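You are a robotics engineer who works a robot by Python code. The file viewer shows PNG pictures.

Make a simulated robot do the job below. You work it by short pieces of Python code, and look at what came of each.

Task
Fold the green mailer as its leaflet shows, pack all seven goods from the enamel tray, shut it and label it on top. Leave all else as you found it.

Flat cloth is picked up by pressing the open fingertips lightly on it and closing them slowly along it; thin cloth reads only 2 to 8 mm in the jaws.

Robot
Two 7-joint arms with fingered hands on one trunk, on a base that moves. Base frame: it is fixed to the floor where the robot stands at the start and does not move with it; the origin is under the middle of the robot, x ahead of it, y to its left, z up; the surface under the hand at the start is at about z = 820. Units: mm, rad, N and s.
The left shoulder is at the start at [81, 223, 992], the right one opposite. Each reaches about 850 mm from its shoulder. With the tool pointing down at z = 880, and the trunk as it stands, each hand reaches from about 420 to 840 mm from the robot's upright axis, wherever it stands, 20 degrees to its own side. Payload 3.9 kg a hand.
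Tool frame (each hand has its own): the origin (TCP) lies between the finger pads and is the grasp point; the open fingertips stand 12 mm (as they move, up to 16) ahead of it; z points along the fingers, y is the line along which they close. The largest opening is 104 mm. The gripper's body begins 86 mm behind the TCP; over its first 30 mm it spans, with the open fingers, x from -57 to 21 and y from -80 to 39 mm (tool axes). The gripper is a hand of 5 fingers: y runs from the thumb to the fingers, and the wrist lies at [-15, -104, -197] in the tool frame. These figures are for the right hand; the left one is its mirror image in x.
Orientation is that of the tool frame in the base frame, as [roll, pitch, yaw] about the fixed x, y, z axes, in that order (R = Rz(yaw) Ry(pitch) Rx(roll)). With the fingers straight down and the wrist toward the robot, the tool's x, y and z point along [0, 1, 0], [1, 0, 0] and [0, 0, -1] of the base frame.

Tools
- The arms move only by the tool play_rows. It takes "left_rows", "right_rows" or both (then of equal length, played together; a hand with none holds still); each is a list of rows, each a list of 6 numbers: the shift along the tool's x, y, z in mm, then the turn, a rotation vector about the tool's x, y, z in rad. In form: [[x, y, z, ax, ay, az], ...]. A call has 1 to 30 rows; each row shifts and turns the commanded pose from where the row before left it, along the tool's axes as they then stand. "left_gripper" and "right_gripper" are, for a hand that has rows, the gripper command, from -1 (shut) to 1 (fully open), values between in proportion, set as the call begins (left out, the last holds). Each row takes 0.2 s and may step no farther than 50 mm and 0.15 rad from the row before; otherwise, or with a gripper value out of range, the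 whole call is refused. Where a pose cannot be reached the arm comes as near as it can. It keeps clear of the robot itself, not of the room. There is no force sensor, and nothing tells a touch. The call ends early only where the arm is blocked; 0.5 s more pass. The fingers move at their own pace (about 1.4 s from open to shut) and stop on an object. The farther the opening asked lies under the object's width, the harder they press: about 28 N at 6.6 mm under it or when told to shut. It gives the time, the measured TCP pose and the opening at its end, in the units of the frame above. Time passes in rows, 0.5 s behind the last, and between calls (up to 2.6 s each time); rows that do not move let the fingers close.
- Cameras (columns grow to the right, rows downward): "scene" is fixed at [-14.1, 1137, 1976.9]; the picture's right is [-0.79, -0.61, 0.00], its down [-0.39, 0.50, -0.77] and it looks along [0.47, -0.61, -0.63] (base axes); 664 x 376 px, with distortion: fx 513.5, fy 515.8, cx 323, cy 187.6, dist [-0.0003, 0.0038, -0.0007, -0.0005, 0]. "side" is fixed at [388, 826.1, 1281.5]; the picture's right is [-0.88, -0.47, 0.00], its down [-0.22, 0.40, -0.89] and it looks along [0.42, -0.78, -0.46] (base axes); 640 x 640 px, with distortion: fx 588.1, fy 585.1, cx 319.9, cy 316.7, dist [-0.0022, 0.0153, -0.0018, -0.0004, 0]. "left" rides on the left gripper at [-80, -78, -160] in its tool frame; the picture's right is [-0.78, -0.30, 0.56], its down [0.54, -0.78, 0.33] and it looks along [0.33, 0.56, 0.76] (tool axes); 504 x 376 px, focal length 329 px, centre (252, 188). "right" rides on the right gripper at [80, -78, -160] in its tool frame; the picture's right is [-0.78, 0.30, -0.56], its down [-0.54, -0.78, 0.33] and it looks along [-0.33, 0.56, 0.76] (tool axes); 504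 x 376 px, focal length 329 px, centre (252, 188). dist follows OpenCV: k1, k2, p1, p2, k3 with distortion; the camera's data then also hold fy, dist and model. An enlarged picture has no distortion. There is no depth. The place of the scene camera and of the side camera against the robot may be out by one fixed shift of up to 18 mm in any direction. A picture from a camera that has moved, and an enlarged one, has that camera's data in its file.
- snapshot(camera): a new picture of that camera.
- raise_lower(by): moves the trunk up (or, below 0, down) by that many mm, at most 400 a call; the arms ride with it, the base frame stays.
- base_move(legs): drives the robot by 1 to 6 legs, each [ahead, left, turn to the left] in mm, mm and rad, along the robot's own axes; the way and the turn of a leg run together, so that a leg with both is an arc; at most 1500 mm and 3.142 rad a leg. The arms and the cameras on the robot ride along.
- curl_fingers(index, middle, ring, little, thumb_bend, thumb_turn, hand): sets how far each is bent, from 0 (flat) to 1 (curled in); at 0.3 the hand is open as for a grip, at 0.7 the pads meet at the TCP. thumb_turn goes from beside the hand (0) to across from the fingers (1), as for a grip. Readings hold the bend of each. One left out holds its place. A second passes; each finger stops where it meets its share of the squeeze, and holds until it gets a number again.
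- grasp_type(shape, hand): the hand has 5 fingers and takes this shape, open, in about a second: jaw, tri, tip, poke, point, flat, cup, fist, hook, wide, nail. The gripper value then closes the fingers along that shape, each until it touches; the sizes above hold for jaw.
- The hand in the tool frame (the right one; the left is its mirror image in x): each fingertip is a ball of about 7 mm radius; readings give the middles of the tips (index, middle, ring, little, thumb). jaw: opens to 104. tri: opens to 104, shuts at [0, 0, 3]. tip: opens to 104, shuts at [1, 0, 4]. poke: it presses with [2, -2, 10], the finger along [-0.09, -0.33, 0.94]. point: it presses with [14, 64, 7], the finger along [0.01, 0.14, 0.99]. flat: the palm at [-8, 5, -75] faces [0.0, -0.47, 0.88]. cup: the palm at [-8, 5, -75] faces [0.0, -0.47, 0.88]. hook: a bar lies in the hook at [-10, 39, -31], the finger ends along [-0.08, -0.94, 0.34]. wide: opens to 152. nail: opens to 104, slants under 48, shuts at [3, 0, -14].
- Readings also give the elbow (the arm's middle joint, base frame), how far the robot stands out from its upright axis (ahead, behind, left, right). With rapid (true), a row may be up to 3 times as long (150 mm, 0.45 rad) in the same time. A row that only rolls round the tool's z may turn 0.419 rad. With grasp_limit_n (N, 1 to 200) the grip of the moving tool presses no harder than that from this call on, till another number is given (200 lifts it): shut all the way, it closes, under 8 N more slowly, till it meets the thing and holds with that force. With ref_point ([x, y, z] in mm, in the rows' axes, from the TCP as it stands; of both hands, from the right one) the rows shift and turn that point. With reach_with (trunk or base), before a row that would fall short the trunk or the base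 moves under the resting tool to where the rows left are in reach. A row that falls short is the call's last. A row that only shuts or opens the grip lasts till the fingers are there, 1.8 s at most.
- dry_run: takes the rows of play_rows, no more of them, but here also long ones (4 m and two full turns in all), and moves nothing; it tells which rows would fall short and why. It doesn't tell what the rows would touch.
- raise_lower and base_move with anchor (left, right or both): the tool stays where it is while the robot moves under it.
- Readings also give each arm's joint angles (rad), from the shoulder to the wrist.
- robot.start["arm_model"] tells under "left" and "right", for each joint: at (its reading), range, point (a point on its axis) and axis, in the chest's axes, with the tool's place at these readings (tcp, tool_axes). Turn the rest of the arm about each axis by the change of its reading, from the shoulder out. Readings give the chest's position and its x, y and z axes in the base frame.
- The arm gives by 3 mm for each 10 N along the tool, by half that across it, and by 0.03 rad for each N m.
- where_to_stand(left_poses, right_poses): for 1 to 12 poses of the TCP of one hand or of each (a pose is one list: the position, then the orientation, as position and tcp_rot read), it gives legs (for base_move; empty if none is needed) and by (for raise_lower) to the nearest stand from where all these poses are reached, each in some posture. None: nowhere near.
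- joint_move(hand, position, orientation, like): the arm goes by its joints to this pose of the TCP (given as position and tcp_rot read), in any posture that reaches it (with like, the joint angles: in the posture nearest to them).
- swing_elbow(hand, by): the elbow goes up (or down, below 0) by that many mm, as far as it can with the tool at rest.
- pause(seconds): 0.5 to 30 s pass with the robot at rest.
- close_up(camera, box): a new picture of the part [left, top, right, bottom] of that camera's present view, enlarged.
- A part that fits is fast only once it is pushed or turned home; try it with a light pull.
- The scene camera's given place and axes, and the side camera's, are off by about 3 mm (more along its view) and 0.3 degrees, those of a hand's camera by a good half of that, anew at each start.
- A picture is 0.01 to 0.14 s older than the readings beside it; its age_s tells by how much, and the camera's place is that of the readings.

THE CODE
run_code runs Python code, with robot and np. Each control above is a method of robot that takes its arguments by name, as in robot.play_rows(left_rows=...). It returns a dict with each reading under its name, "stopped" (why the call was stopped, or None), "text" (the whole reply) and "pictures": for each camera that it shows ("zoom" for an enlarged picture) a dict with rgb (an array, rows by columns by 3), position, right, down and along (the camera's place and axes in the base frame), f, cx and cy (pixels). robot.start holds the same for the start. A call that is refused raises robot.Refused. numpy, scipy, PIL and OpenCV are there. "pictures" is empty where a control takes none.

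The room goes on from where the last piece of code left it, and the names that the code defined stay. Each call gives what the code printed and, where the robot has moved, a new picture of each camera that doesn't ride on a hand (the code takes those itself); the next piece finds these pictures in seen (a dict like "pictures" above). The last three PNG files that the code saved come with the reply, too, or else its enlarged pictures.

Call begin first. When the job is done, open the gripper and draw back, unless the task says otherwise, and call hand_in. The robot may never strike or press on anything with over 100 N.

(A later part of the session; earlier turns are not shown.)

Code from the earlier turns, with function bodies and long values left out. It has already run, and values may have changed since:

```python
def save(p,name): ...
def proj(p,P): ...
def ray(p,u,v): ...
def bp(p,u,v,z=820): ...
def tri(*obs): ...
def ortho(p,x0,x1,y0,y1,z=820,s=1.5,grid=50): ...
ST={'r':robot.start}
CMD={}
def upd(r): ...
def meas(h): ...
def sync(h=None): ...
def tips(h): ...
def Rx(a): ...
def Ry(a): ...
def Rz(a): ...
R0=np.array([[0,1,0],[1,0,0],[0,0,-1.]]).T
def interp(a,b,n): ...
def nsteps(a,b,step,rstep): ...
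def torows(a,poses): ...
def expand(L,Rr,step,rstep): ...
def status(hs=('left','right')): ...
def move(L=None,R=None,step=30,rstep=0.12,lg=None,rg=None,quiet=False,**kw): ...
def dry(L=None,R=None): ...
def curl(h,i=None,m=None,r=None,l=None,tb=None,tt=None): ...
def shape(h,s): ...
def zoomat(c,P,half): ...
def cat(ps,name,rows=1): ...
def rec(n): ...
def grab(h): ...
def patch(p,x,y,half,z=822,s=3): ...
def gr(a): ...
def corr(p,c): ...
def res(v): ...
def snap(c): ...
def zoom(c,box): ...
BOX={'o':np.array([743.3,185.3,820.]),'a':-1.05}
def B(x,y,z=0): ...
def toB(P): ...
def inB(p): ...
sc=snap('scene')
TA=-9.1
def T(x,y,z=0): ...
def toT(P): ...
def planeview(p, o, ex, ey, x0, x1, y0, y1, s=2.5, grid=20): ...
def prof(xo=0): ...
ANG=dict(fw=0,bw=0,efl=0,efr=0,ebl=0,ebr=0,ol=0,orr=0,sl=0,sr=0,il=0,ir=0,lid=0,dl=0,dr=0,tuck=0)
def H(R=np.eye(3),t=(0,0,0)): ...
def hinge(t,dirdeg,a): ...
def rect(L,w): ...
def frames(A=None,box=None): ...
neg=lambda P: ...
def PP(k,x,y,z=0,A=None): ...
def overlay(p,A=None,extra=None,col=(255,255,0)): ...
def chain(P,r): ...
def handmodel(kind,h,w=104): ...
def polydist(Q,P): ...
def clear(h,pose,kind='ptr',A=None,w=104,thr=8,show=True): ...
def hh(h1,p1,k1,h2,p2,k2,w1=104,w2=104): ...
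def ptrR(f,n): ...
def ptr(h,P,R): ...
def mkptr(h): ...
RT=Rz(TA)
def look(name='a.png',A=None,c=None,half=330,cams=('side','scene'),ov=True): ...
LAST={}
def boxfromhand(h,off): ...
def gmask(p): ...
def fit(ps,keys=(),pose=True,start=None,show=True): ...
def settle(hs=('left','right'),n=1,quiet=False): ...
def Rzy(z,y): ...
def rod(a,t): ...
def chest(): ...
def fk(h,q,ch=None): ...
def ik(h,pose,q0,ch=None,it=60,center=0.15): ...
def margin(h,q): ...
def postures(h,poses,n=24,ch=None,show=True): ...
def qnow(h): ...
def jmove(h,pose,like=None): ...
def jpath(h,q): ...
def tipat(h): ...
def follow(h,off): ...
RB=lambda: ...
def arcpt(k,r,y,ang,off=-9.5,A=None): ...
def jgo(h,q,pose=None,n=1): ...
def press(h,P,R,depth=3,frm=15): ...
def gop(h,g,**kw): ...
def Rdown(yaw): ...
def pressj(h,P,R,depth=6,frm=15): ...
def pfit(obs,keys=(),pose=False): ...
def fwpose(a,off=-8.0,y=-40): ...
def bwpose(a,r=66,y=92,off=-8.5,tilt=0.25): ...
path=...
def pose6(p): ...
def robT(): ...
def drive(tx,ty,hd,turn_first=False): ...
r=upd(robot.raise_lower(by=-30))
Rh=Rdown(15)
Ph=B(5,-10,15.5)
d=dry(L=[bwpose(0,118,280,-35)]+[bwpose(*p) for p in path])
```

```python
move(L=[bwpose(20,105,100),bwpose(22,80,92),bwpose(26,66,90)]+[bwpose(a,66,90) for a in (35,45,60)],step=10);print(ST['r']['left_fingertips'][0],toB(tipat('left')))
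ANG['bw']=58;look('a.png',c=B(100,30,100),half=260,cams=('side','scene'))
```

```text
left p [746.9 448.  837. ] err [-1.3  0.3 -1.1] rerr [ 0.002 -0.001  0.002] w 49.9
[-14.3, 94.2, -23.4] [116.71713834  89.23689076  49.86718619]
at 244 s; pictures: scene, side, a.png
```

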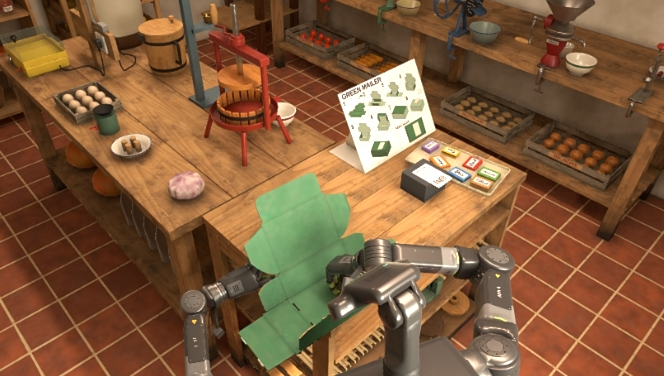

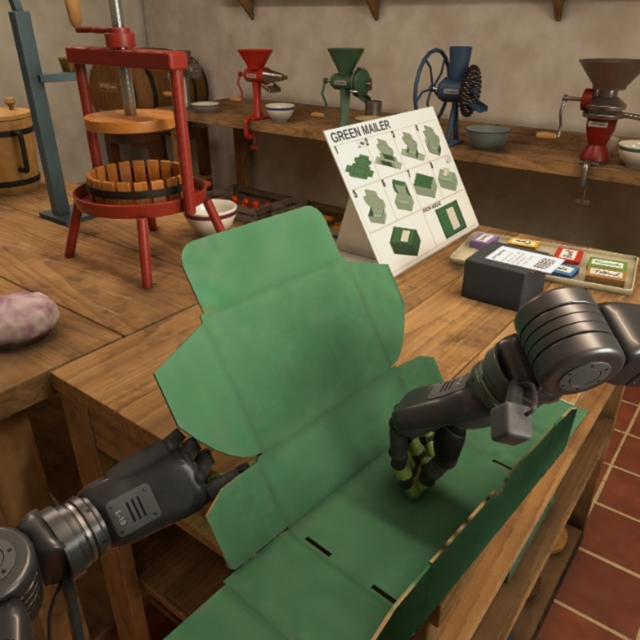

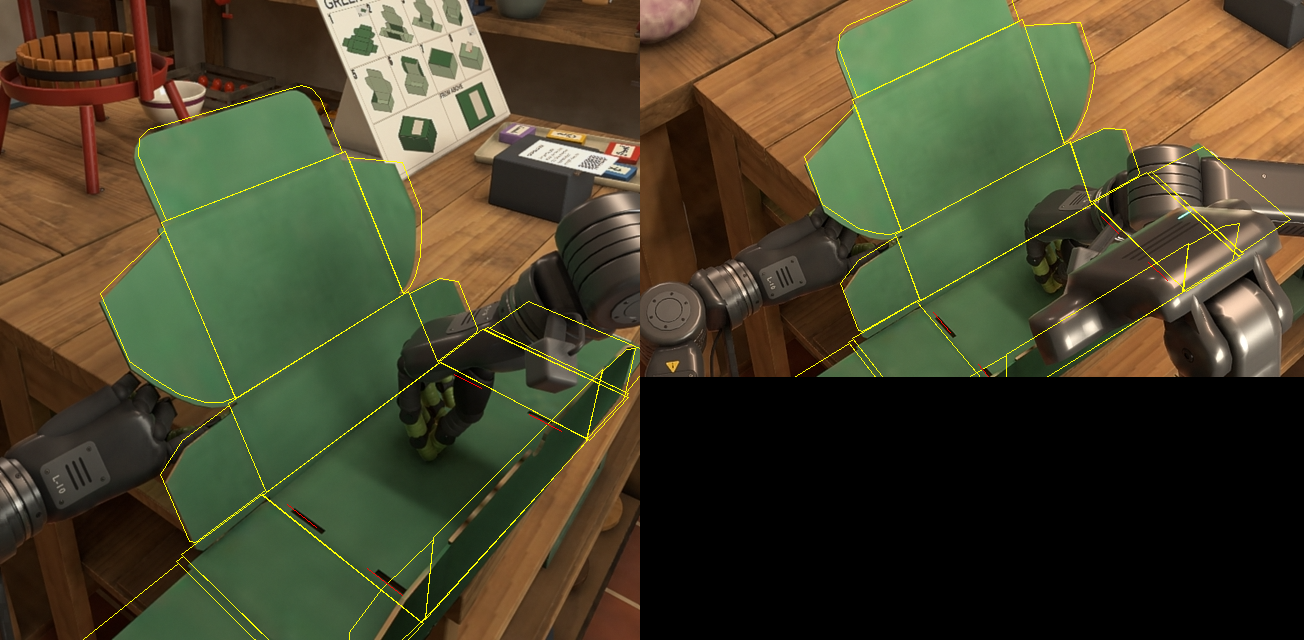

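```python
fit([LAST['side'],LAST['scene']],keys=('bw','lid'))
move(L=[bwpose(a,66,80) for a in (65,75,85,98)],step=10);print(ST['r']['left_fingertips'][0],toB(tipat('left')))
move(L=[bwpose(a,66,80,-12) for a in (85,70,55,42)],step=15)
ANG['bw']=58;look('a.png',c=B(70,30,100),half=260,cams=('side','scene'));fit([LAST['side'],LAST['scene']],keys=('bw','lid'))
cat([overlay(LAST[k]) for k in('side','scene')],'a.png')
```

```text
box [516.6 378.2 820. ] -13.8 T [ 72.3 -92.1   0. ] {'bw': 56.4, 'lid': 2.4}
left p [700.2 455.6 918.2] err [-2.9  2.5  0.3] rerr [0.001 0.002 0.005] w 46.4
[-9.0, 91.4, -17.5] [80.29645464 77.66353028 71.68979904]
left p [736.4 450.2 791.5] err [-3.3  2.7 -2.5] rerr [ 0.002  0.004 -0.003] w 50.5
box [517. 378. 820.] -13.6 T [ 72.8 -92.3   0. ] {'bw': 58.4, 'lid': -0.8}
at 250 s; pictures: scene, side, a.png
```

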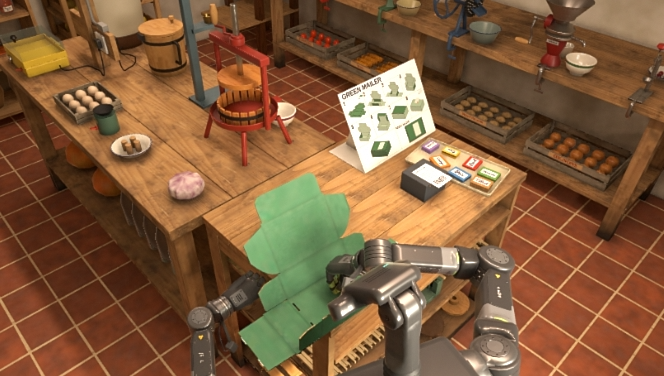

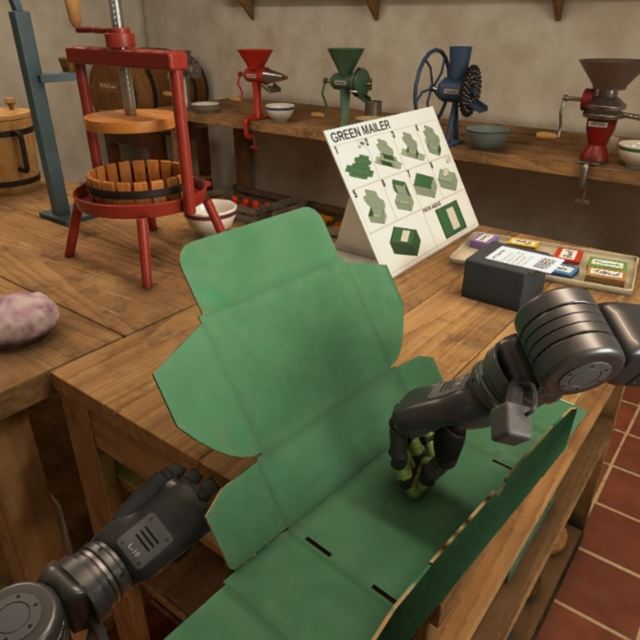

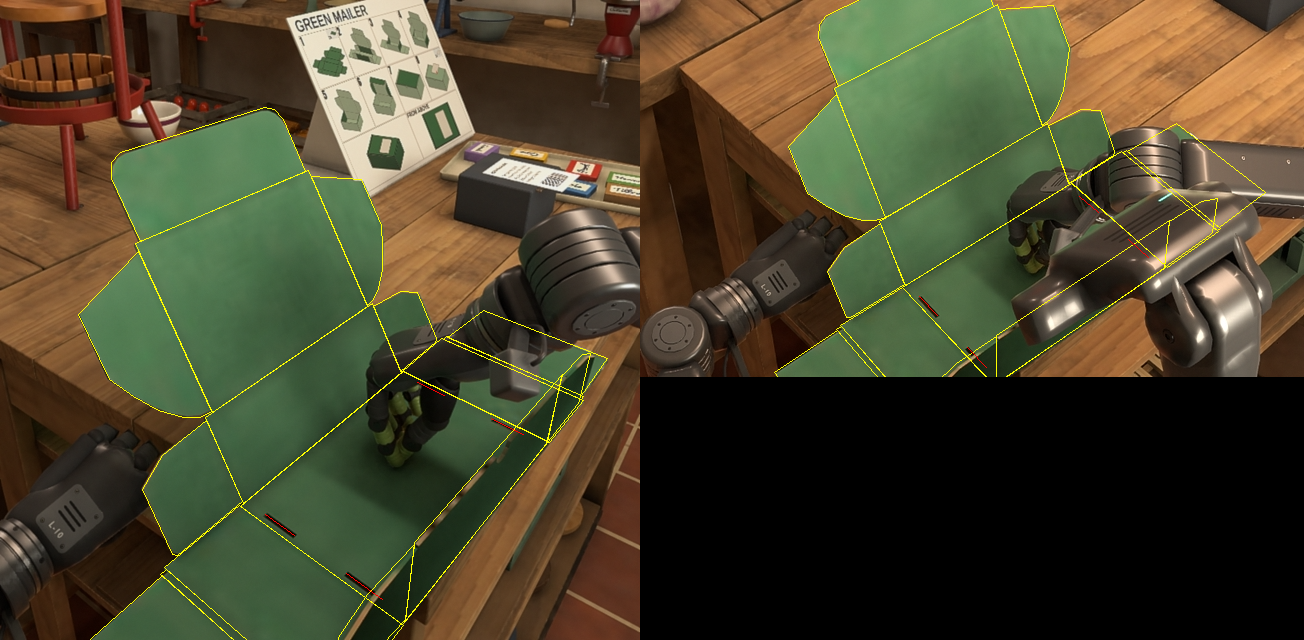

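```python
ANG['lid']=0
def bw2(a,r=66,y=70,off=-8.0):
    return bwpose(a,r,y,off,tilt=float(np.interp(a,[50,95,120],[0.25,0.9,1.4])))
Rh=Rz(BOX['a']+10)@Ry(-6)@R0;Ph=B(-27,45,15.5)
for a in (115,120,125,130):
    clear('right',(Ph,Rh),'jaw',A={'bw':a},w=0,thr=15)
for a in (58,75,90,110,130,143):clear('left',bw2(a),A={'bw':a},thr=8)
dry(L=[bw2(a) for a in (50,60,75,90,110,130,143)])
dry(R=[(B(5,-10,45),Rdown(12)),(Ph+[0,0,20],Rh),(Ph,Rh)])
```

```text
right [(3, 'thumb', 'base'), (3, 'fist', 'base'), (4, 'index', 'base'), (4, 'thumb', 'fw'), (5, 'thumb', 'table'), (5, 'fist', 'table'), (6, 'index', 'table')]
    right [(3, 'thumb', 'base'), (3, 'fist', 'base'), (4, 'index', 'base'), (4, 'thumb', 'fw'), (5, 'thumb', 'table'), (5, 'fist', 'table'), (6, 'index', 'table'), (13, 'fist', 'lid'), (13, 'palm', 'lid')]
    right [(2, 'palm', 'lid'), (2, 'fist', 'lid'), (3, 'thumb', 'base'), (3, 'fist', 'base'), (4, 'index', 'base'), (4, 'thumb', 'fw'), (5, 'thumb', 'table'), (5, 'fist', 'table'), (6, 'index', 'table'), (6, 'index', 'lid'), (8, 'wrist', 'tuck')]
    right [(-18, 'wrist', 'tuck'), (-10, 'palm', 'lid'), (-9, 'fist', 'lid'), (-5, 'index', 'lid'), (3, 'thumb', 'base'), (3, 'fist', 'base'), (4, 'index', 'base'), (4, 'thumb', 'fw'), (5, 'thumb', 'table'), (5, 'fist', 'table'), (6, 'index', 'table'), (7, 'wrist', 'lid'), (13, 'fist', 'bw')]
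    left [(-1, 'index', 'bw'), (6, 'index', 'lid'), (7, 'thumb', 'table')]
    left [(-1, 'index', 'bw'), (5, 'index', 'lid')]
    left [(-1, 'index', 'bw'), (5, 'index', 'lid')]
    left [(-1, 'index', 'bw'), (5, 'index', 'lid')]
    left [(-1, 'index', 'bw'), (5, 'index', 'lid')]
    left [(-1, 'index', 'bw'), (5, 'index', 'lid')]
every row is in reach
left fingertips at the last pose, as now bent (base frame): [[558.0, 440.0, 867.0], [605.0, 453.0, 966.0], [595.0, 458.0, 978.0], [586.0, 463.0, 985.0], [601.0, 430.0, 915.0]]
every row is in reach
right fingertips at the last pose, as now bent (base frame): [[508.0, 434.0, 832.0], [502.0, 417.0, 832.0], [504.0, 398.0, 835.0], [504.0, 383.0, 848.0], [506.0, 426.0, 836.0]]
at 250 s; pictures: scene, side
```

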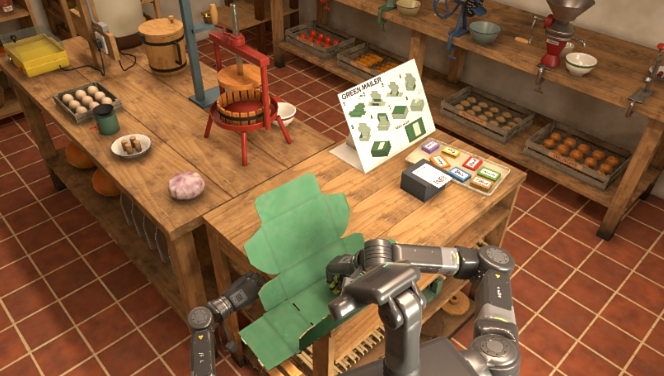

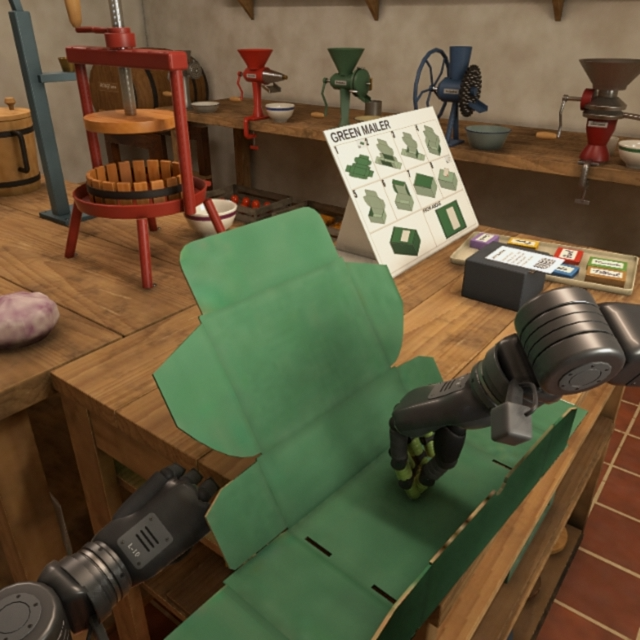

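```python
move(R=[(B(5,-10,40),Rdown(12)),(Ph+[0,0,20],Rh)],step=15);pressj('right',Ph,Rh,6.5)
move(L=[bw2(50,off=-10),bw2(58)]+[bw2(a) for a in (70,80,90,100,110,118,125)],step=10);print(ST['r']['left_fingertips'][0],toB(tipat('left')))
ANG['bw']=122;look('a.png',c=B(0,30,100),half=260,cams=('side','scene'))
move(L=[bw2(a,off=-12) for a in (115,100,85,70)],step=15)
ANG['bw']=78;look('b.png',c=B(50,30,100),half=260,cams=('side','scene'));fit([LAST['side'],LAST['scene']],keys=('bw','lid'))
cat([overlay(LAST[k]) for k in('side','scene')],'b.png')
```

```text
right p [500.9 425.7 854.8] err [-0.4 -2.4 -0.7] rerr [-0.003  0.004 -0.005] w 0.0
right p [499.5 427.7 833.8] err [-1.8 -0.4  4.8] rerr [ 0.003 -0.012  0.004] w 0.0
tips [[-23.8, 53.6, 10.1], [-26.1, 35.7, 10.6], [-20.1, 16.8, 13.6], [-16.2, 2.3, 25.9], [-22.8, 46.6, 14.3]]
left p [639.3 388.2 938.1] err [-2.   0.6 -1.5] rerr [-0.004 -0.011  0.002] w 48.3
[-6.0, 92.2, -19.4] [43.64165612 63.2305255  63.25193897]
left p [734.4 415.1 856.6] err [-3.4  3.9 -0.6] rerr [-0.002  0.001  0.003] w 50.6
box [516.9 379.2 820. ] -13.8 T [ 72.5 -91.1   0. ] {'bw': 81.8, 'lid': -0.2}
at 264 s; pictures: scene, side, a.png, b.png
```

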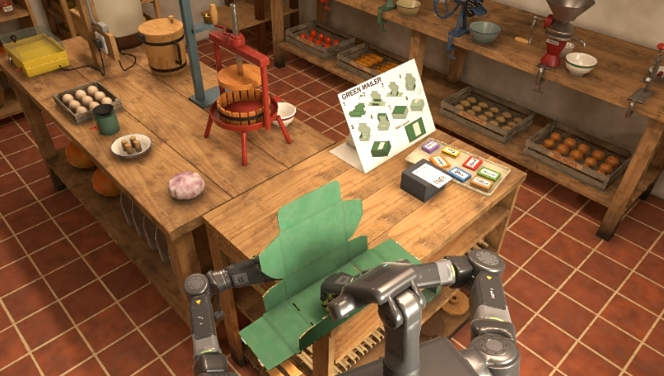

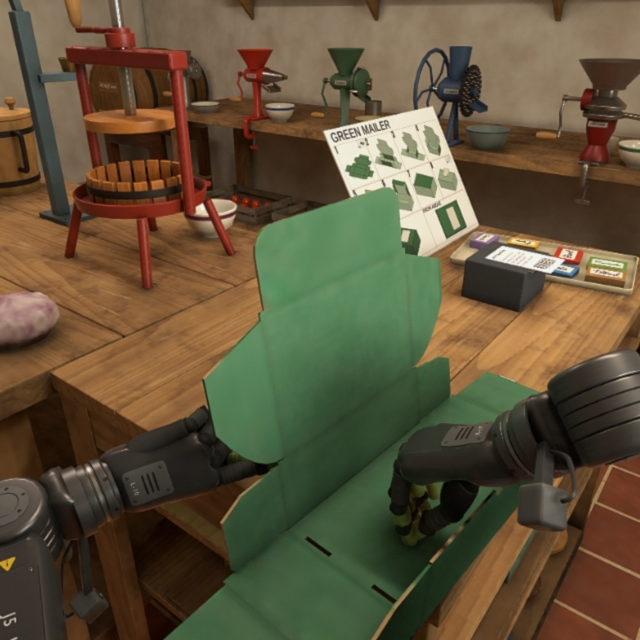

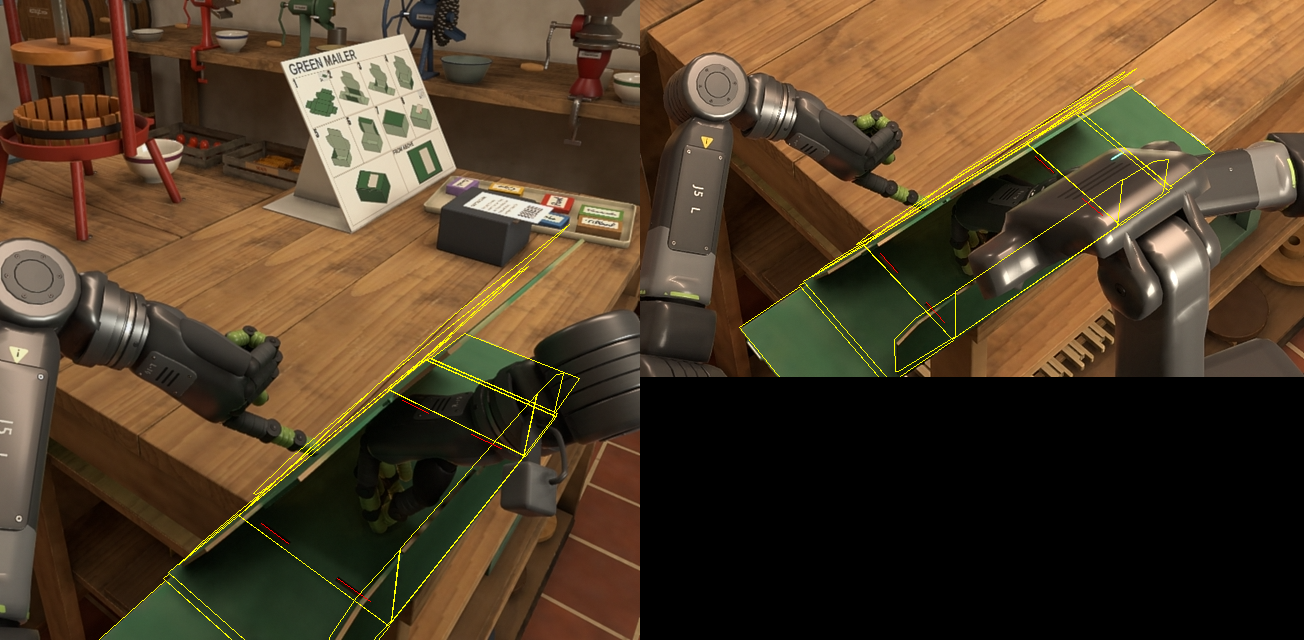

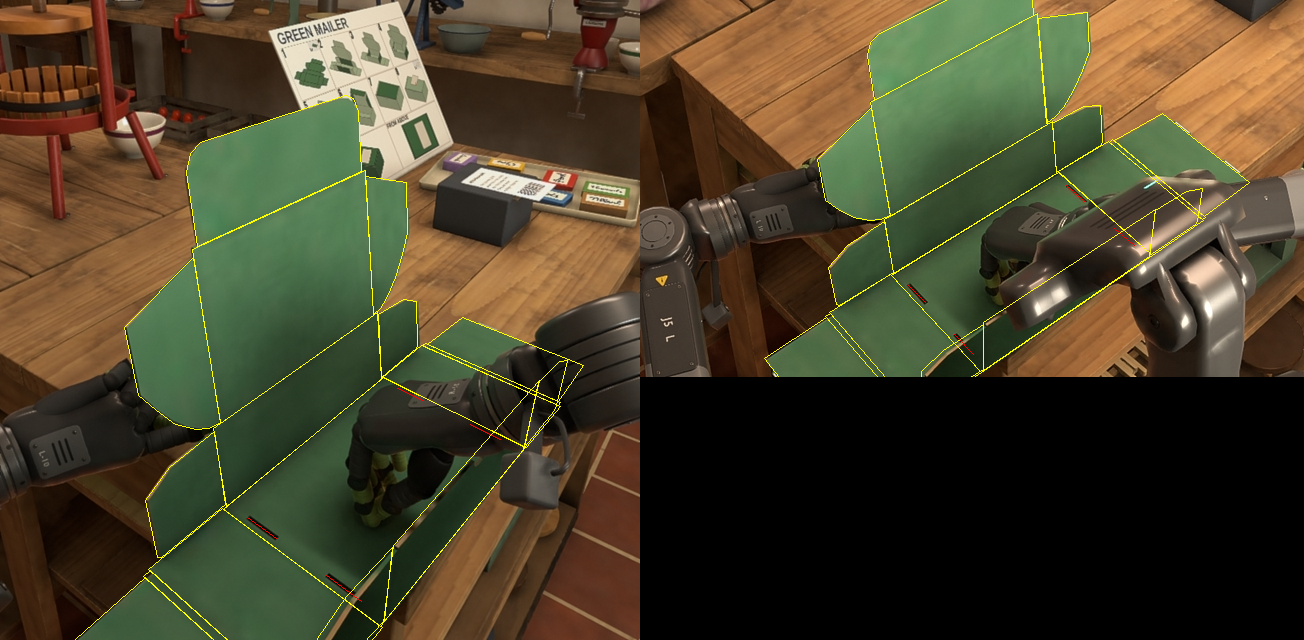

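```python
ANG['lid']=0
move(R=[(B(-15,45,60),Rdown(10)),(B(-15,20,140),Rdown(10))],step=20)
gop('right',0.7);shape('right','tip');gop('right',0.6);print(ST['r']['right_fingertips'])
Rb=RB()@Rzy([np.cos(.5),0,-np.sin(.5)],[0,1,0]);Pb=B(-77-1.5-11.5,55,13)
for a in(120,140):clear('right',(Pb,Rb),'tip',A={'bw':a},w=83,thr=25)
wr=[(B(-130,-20,140),Rdown(25)),(Pb+RB()@[-50,-20,60],Rb),(Pb+RB()@[-15,0,0],Rb),(Pb,Rb)]
postures('right',[CMD['right']]+wr);dry(R=wr)
look('a.png',c=B(0,30,60),half=200,cams=('side','scene','right'))
```

```text
right p [509.  398.8 959.1] err [ 1.9 -3.4 -0.9] rerr [ 0.004 -0.004  0.005] w 0.0
[[-0.2, 47.6, 4.5], [-9.0, -3.8, -47.8], [-25.0, -7.2, -55.1], [-35.8, -8.1, -61.0], [0.3, -49.5, 2.4]]
    right [(2, 'thumb', 'fw'), (2, 'index', 'fw'), (6, 'index', 'base'), (7, 'thumb', 'base'), (7, 'index', 'efl'), (11, 'thumb', 'table'), (12, 'index', 'ol'), (16, 'index', 'table'), (23, 'fist', 'fw')]
    right [(2, 'thumb', 'fw'), (2, 'index', 'fw'), (6, 'index', 'base'), (7, 'thumb', 'base'), (7, 'index', 'efl'), (11, 'thumb', 'table'), (12, 'index', 'ol'), (16, 'index', 'table'), (23, 'fist', 'fw')]
right * m -3.04 err 152 [ 2.02  0.64 -1.43  2.03  1.36 -1.36  0.97] -> [ 0.91  0.95 -1.09  2.51  0.51 -0.75 -0.63] elbowT [-208. -342.  281.]
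right   m -3.18 err 159 [-0.66  2.55  1.17  2.03 -1.58  0.96 -2.13] -> [-1.15  2.17  1.15  2.51 -2.86  0.63 -2.95] elbowT [-247. -314.  388.]
right   m -3.19 err 159 [-0.68  2.54  1.19  2.03  1.55 -0.98  1.02] -> [-0.95  2.42  0.65  2.51 -0.45 -0.72  0.8 ] elbowT [-245. -316.  383.]
right   m -3.21 err 161 [ 2.11  0.65 -1.53  2.03 -1.74  1.29 -2.16] -> [ 1.6   0.99 -1.83  2.51 -2.86  0.65 -3.  ] elbowT [-216. -341.  301.]
right hand would fall short: row 2, 3, 4 (row 2: joint 4 at its end (1 is at the shoulder); short by 67.0 mm and 1.152 rad; the last pose is in reach with the trunk moved by 50.0 mm; with reach_with the robot looks for a place from which the rows are in reach)
right fingertips at the last pose, as now bent (base frame): [[457.0, 499.0, 831.0], [406.0, 458.0, 863.0], [405.0, 455.0, 881.0], [405.0, 454.0, 894.0], [434.0, 405.0, 831.0]]
at 269 s; pictures: scene, side, a.png
```

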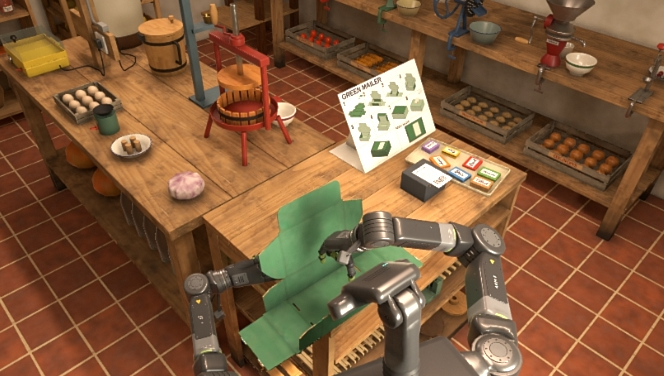

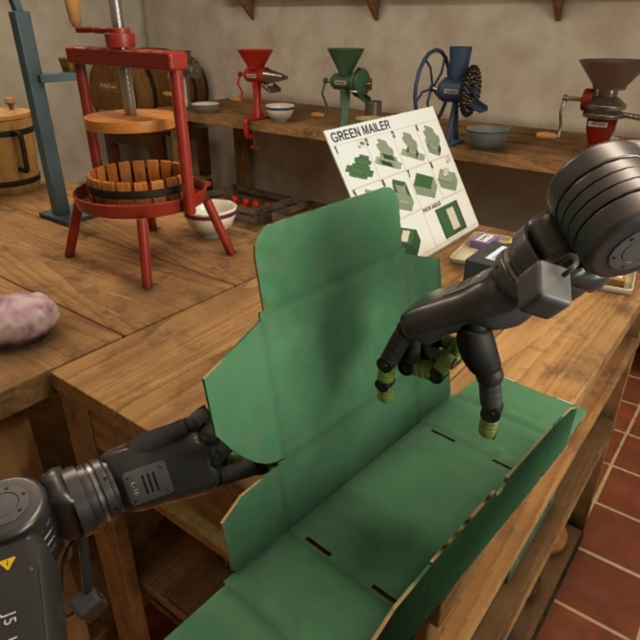

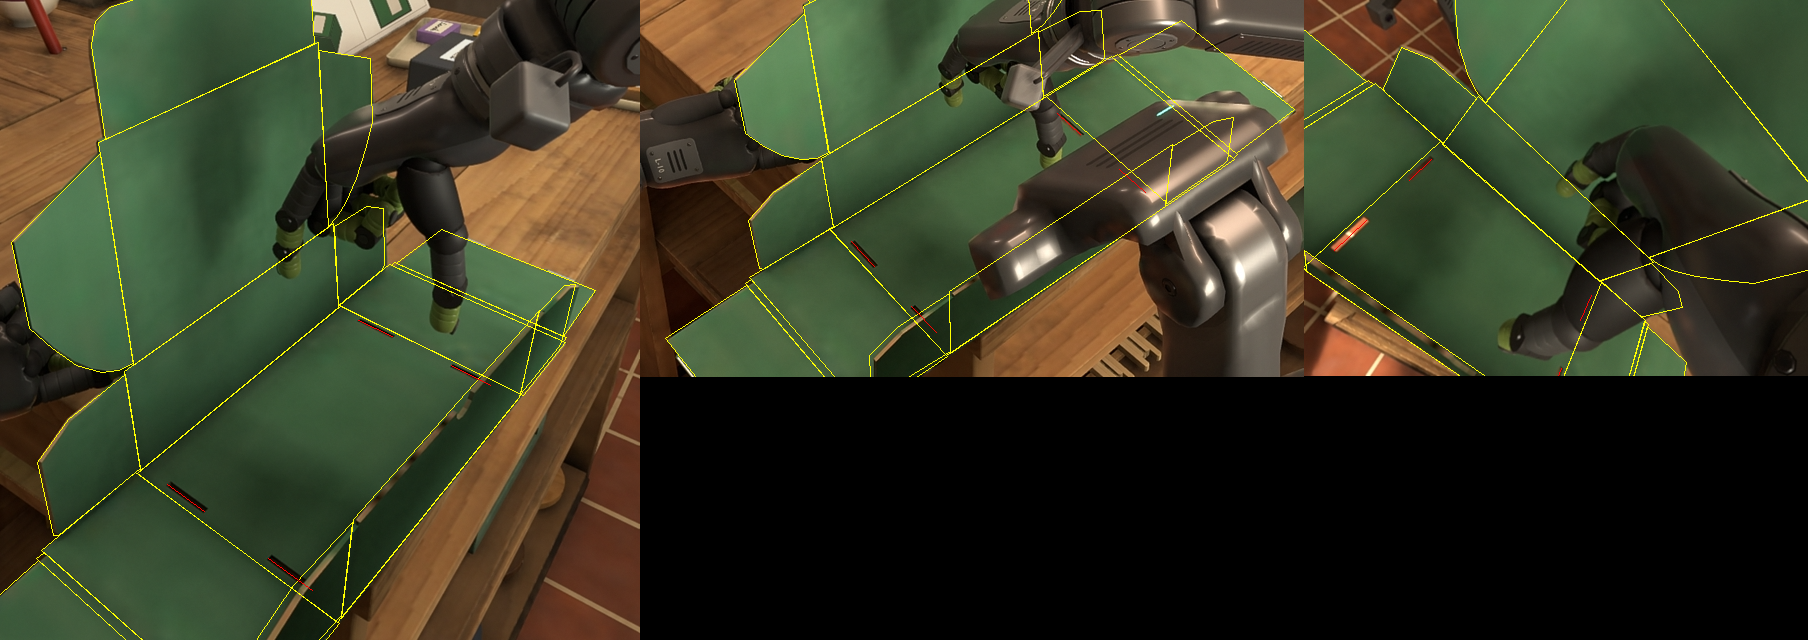

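```python
ANG['fw']=88
move(L=[bw2(70,off=-20)])
r=upd(robot.raise_lower(by=70,anchor='left'));print(r['stopped']);status();sync()
Rb=RB()@Rzy([np.cos(.6),0,-np.sin(.6)],[0,1,0]);Pb=B(-77-1.5-11,45,13)
clear('right',(Pb,Rb),'tip',A={'bw':140},w=83,thr=25)
wr=[(B(-70,-30,150),Rdown(50)),(Pb+RB()@[-22,-30,110],Rb),(Pb+RB()@[-15,0,0],Rb),(Pb,Rb)]
postures('right',[CMD['right']]+wr);dry(R=wr)
dry(L=[bw2(a) for a in (75,90,110,130,143)])
```

```text
left p [742.8 412.1 853.6] err [-2.4  2.3 -0.9] rerr [-0.003  0.     0.005] w 50.6
None
left p [742.8 411.2 852.9] err [-2.4  1.4 -1.6] rerr [ 0.002 -0.     0.003] w 50.6
right p [ 506.3  401.9 1001.6] err [-0.8 -0.3 41.6] rerr [ 0.002 -0.004  0.003] w 82.2
    right [(2, 'thumb', 'fw'), (2, 'index', 'fw'), (6, 'index', 'base'), (6, 'thumb', 'base'), (8, 'index', 'table'), (11, 'thumb', 'table'), (15, 'fist', 'fw'), (15, 'index', 'efl'), (20, 'index', 'ol')]
right * m -0.44 err 22 [ 1.94  0.64 -1.44  1.98  1.34 -1.33  0.92] -> [ 0.8   0.94 -1.08  2.41  0.65 -0.67 -0.77] elbowT [-221. -335.  322.]
right   m -0.48 err 24 [-0.75  2.56  1.16  1.98  1.56 -0.93  0.98] -> [-1.06  2.46  0.59  2.41 -0.56 -0.61  0.95] elbowT [-256. -307.  429.]
right   m -2.12 err 106 [-0.73  2.57  1.13  1.98 -1.57  0.92 -2.16] -> [-1.15  2.18  1.08  2.45 -2.86  0.51 -2.94] elbowT [-257. -304.  434.]
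right   m -2.40 err 120 [ 2.04  0.64 -1.56  1.98 -1.75  1.25 -2.2 ] -> [ 1.56  0.97 -1.93  2.42 -2.86  0.51 -3.  ] elbowT [-230. -334.  347.]
right hand would fall short: row 2, 3 (row 2: joint 4 at its end (1 is at the shoulder); short by 9.0 mm and 0.14 rad; another posture of the arm reaches the last pose; with reach_with the robot looks for a place from which the rows are in reach)
right fingertips at the last pose, as now bent (base frame): [[456.0, 491.0, 831.0], [408.0, 448.0, 867.0], [409.0, 444.0, 884.0], [411.0, 443.0, 898.0], [432.0, 395.0, 831.0]]
every row is in reach
left fingertips at the last pose, as now bent (base frame): [[560.0, 442.0, 868.0], [607.0, 454.0, 967.0], [597.0, 459.0, 979.0], [588.0, 464.0, 986.0], [603.0, 431.0, 916.0]]
at 272 s; pictures: scene, side
```

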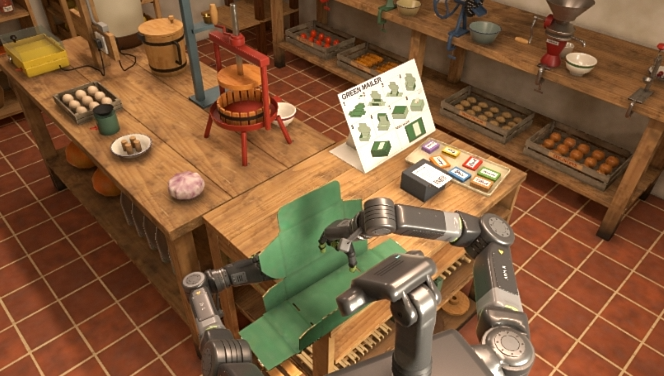

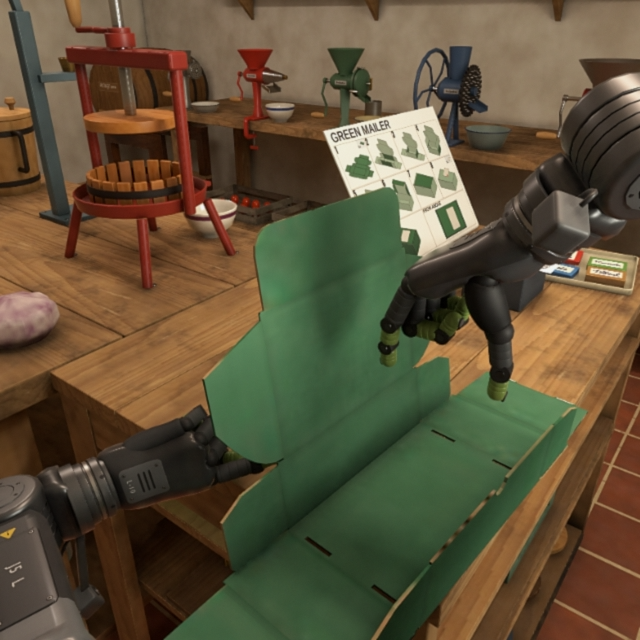

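```python
def Rbr(p): return RB()@Rzy([np.cos(np.radians(p)),0,-np.sin(np.radians(p))],[0,1,0])
wr=[(B(-60,0,150),Rdown(60)),(B(-128,20,110),Rbr(78)),(B(-128,40,35),Rbr(55)),(Pb+RB()@[-15,0,0],Rb),(Pb,Rb)]
def sweep(h,way,kind='ptr',w=104,A=None,thr=5,start=None):
    cur=start or CMD[h];worst={}
    for i,b in enumerate(way):
        for ps in interp(cur,b,nsteps(cur,b,12,.08)):
            for d_,n,k in clear(h,ps,kind,A,w,thr,False):
                if d_<worst.get((n,k),(99,))[0]: worst[(n,k)]=(round(d_),i)
        cur=b
    print('sweep',h,worst);return worst
sweep('right',wr,'tip',83)
d=dry(R=wr)
if 'every row' in d['text']:
    move(R=wr[:-1],step=20);settle('right');move(R=wr[-1:],step=6);print(toB(tips('right'))[[0,4]])
    move(L=[bw2(a,y=62) for a in (78,85,95,105)],step=8)
    ANG['bw']=103;look('a.png',c=B(0,30,60),half=220,cams=('side','scene','right'))
```

```text
sweep right {('thumb', 'fw'): (2, 4), ('index', 'fw'): (2, 4)}
every row is in reach
right fingertips at the last pose, as now bent (base frame): [[456.0, 491.0, 831.0], [408.0, 448.0, 867.0], [409.0, 444.0, 884.0], [411.0, 443.0, 898.0], [432.0, 395.0, 831.0]]
right p [427.1 447.8 833.6] err [ 0.9 -0.1  0.6] rerr [ 0.006  0.    -0.001] w 82.2
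right p [426.9 447.8 832.6] err [ 0.7 -0.1 -0.4] rerr [-0.003  0.002  0.004] w 82.2
right p [440.4 443.9 832.2] err [-0.4 -0.4 -0.8] rerr [-0.003  0.002  0.005] w 82.2
[[-86.4750833   93.35054224   9.61496844]
 [-87.18600149  -4.75282632  10.27350692]]
left p [680.4 381.3 922.4] err [-0.8 -0.3  1.7] rerr [ 0.001  0.005 -0.003] w 46.7
at 281 s; pictures: scene, side, a.png
```

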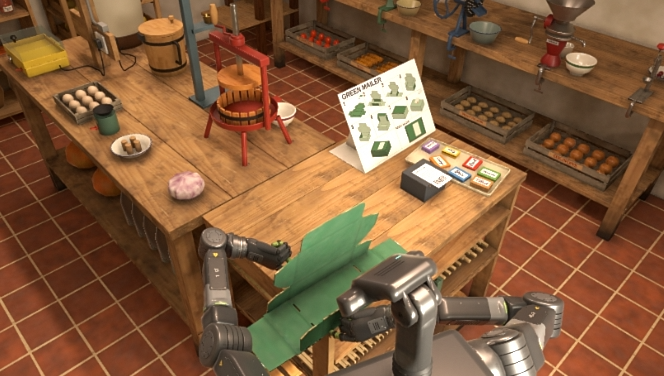

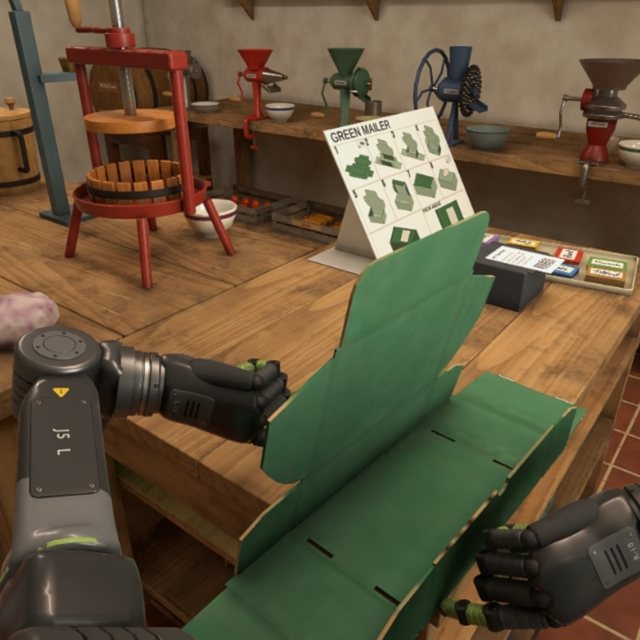

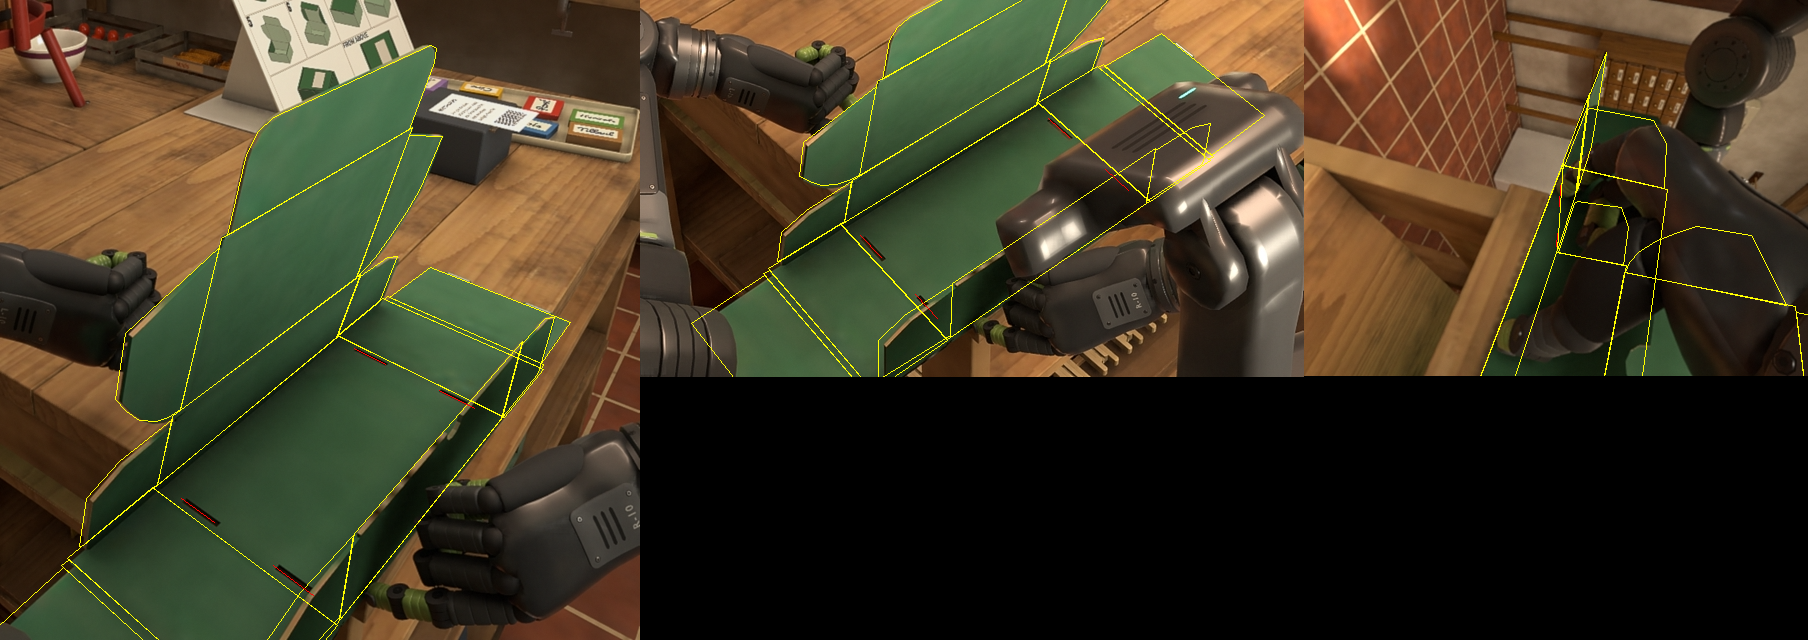

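```python
move(L=[bw2(a,y=62) for a in (115,125,131,136)],step=8);print(ST['r']['left_fingertips'][0],toB(tipat('left')))
ANG['bw']=135;look('a.png',c=B(0,30,60),half=220,cams=('side','scene'))
move(L=[bw2(a,y=62,off=-12) for a in (125,110,95,80)],step=12)
ANG['bw']=89;look('b.png',c=B(50,30,100),half=260,cams=('side','scene'));fit([LAST['side'],LAST['scene']],keys=('bw','lid','fw'))
cat([overlay(LAST[k]) for k in('side','scene')],'b.png')
```

```text
left p [616.3 387.4 946.1] err [-0.4  1.2  0.7] rerr [ 0.    -0.002  0.001] w 44.8
[-16.6, 89.3, -17.1] [42.59408956 55.73916737 53.52077758]
left p [725.5 396.  879.8] err [-0.8  1.3  0.8] rerr [ 0.006  0.001 -0.002] w 50.7
box [517.3 377.7 820. ] -12.6 T [ 73.2 -92.5   0. ] {'bw': 99.1, 'lid': -0.9, 'fw': 92.0}
at 288 s; pictures: scene, side, a.png, b.png
```

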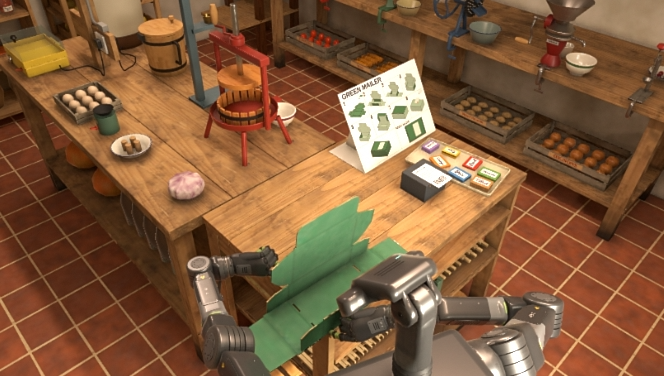

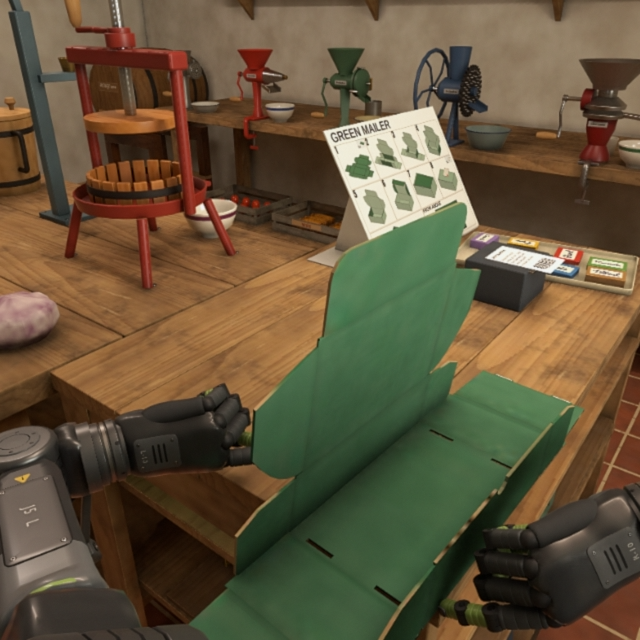

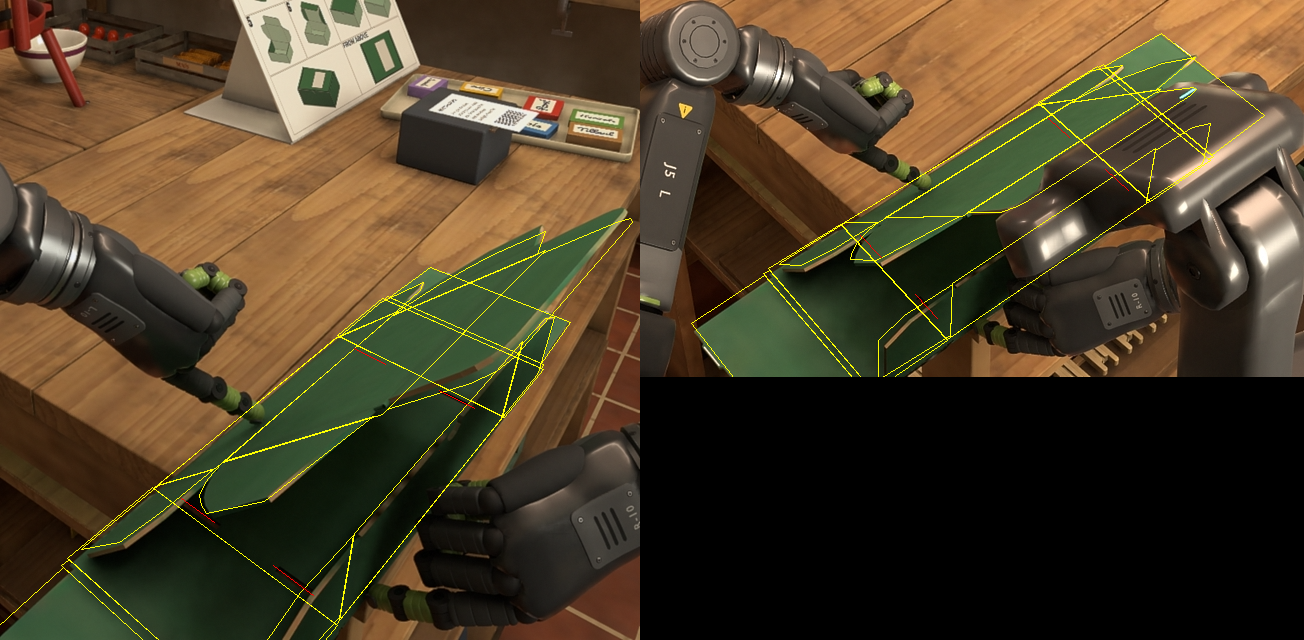

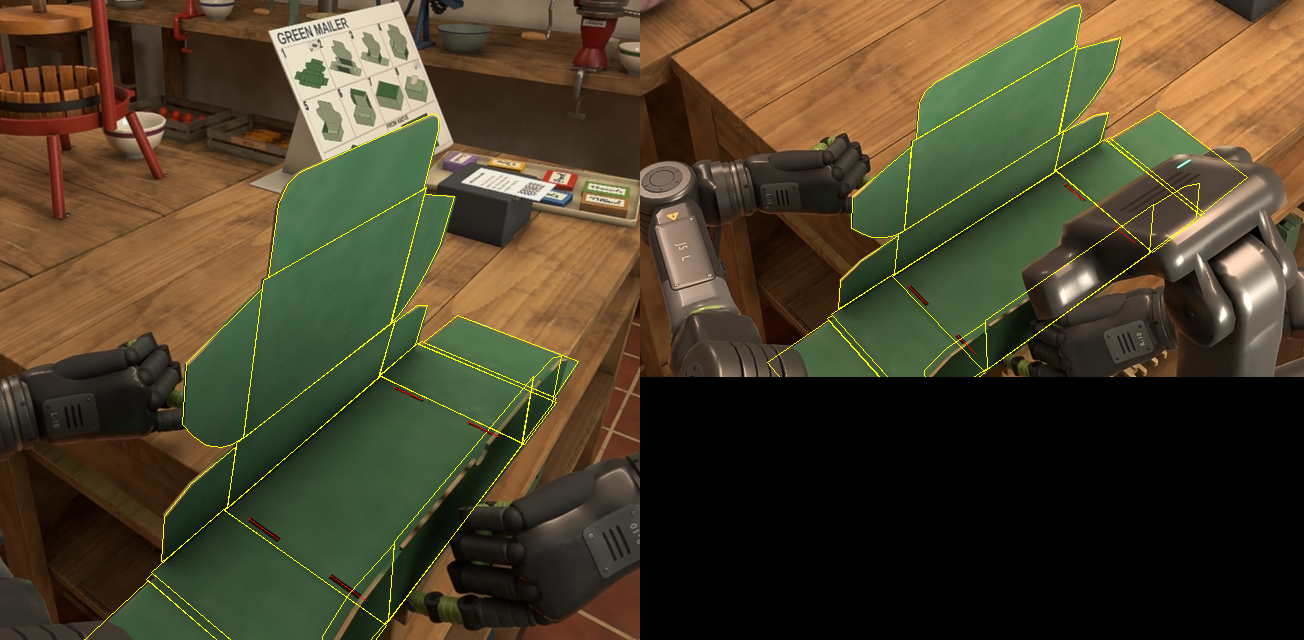

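```python
move(R=[(Pb+RB()@[-20,0,0],Rb)])
for i in range(2):
    robot.pause(seconds=5)
    look('b.png',c=B(50,30,100),half=260,cams=('side','scene'));ANG['fw']=87;fit([LAST['side'],LAST['scene']],keys=('bw','lid'))
cat([overlay(LAST[k]) for k in('side','scene')],'b.png')
```

```text
right p [420.1 447.6 832.9] err [-1.2 -1.  -0.1] rerr [-0.002  0.001  0.005] w 81.3
box [517.3 377.7 820. ] -12.6 T [ 73.2 -92.5   0. ] {'bw': 99.1, 'lid': -0.9}
box [517.3 377.7 820. ] -12.6 T [ 73.2 -92.5   0. ] {'bw': 99.1, 'lid': -0.9}
at 299 s; pictures: scene, side, b.png
```

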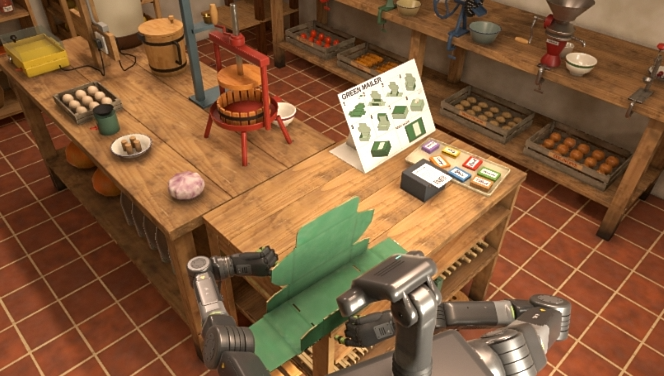

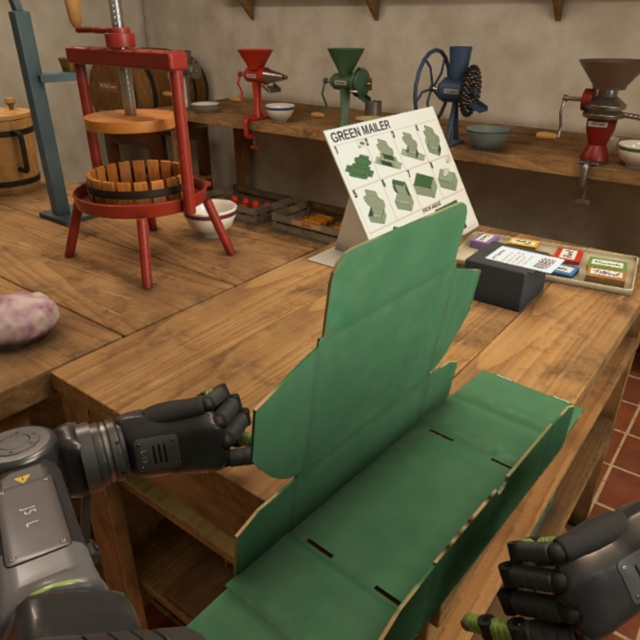

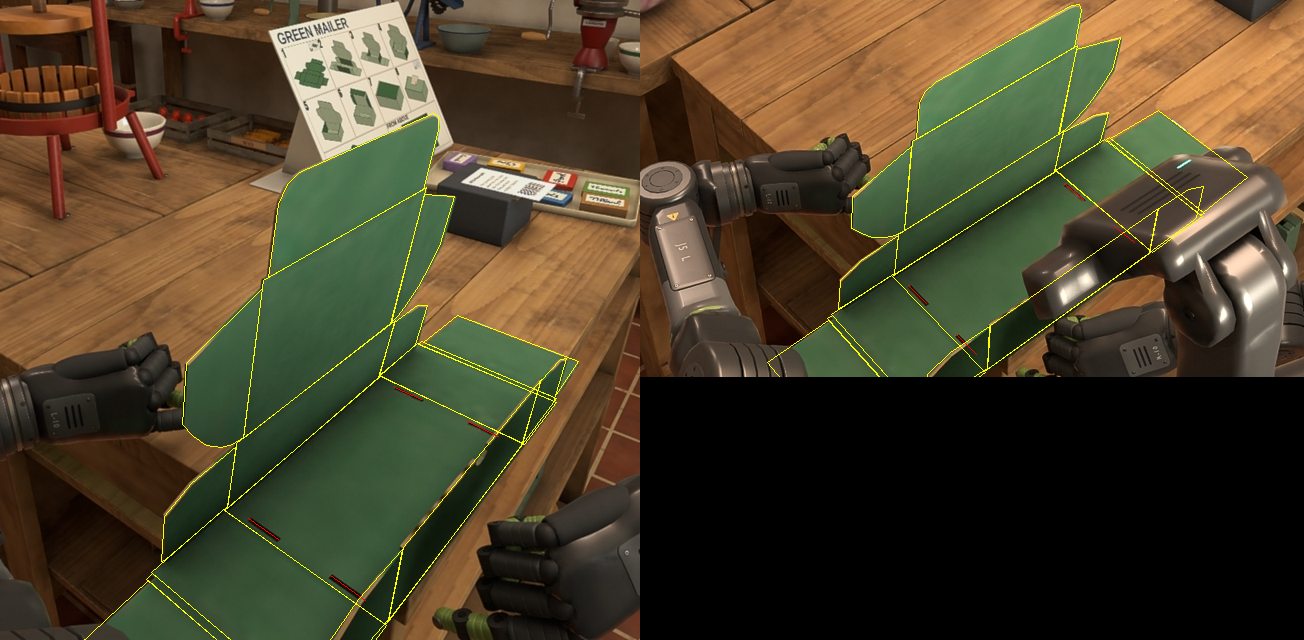

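```python
p,R=CMD['left']
wl=[(p+RB()@[15,120,20],R),ptr('left',B(60,290,120),RB()@ptrR([0.1,-.9,-.35],[0,0,1])),ptr('left',B(-100,290,140),RB()@ptrR([0.5,-.7,-.45],[0,0,1]))]
wr=[(B(-128,40,35),Rbr(55)),(B(-128,0,110),Rbr(78)),(B(-130,-150,170),Rdown(50))]
sweep('left',wl);sweep('right',wr,'tip',83)
d=dry(L=wl,R=wr)
if 'every row' in d['text']:
    move(L=wl,R=wr)
    print(toT(meas('left')[0]),toT(meas('right')[0]))
    # where the hands end up in the box frame after the drive
    (x,y),a=robT()
    for h in('left','right'):
        v=(toT(meas(h)[0])-[x,y,0])@Rz(a);print(h,v,toB(T(*(np.array([-430,-60,0])+Rz(-3.5)@v))))
```

```text
sweep left {}
sweep right {}
left hand would fall short: row 3 (row 3: joint 4 at its end (1 is at the shoulder); short by 69.0 mm and 0.175 rad; the last pose is in reach with the trunk moved by -150.0 mm; with reach_with the robot looks for a place from which the rows are in reach)
left fingertips at the last pose, as now bent (base frame): [[483.0, 684.0, 962.0], [461.0, 790.0, 977.0], [474.0, 800.0, 981.0], [485.0, 804.0, 986.0], [452.0, 741.0, 953.0]]
right fingertips at the last pose, as now bent (base frame): [[396.0, 290.0, 986.0], [361.0, 251.0, 1037.0], [367.0, 236.0, 1045.0], [373.0, 227.0, 1052.0], [319.0, 230.0, 987.0]]
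at 299 s; pictures: scene, side
```

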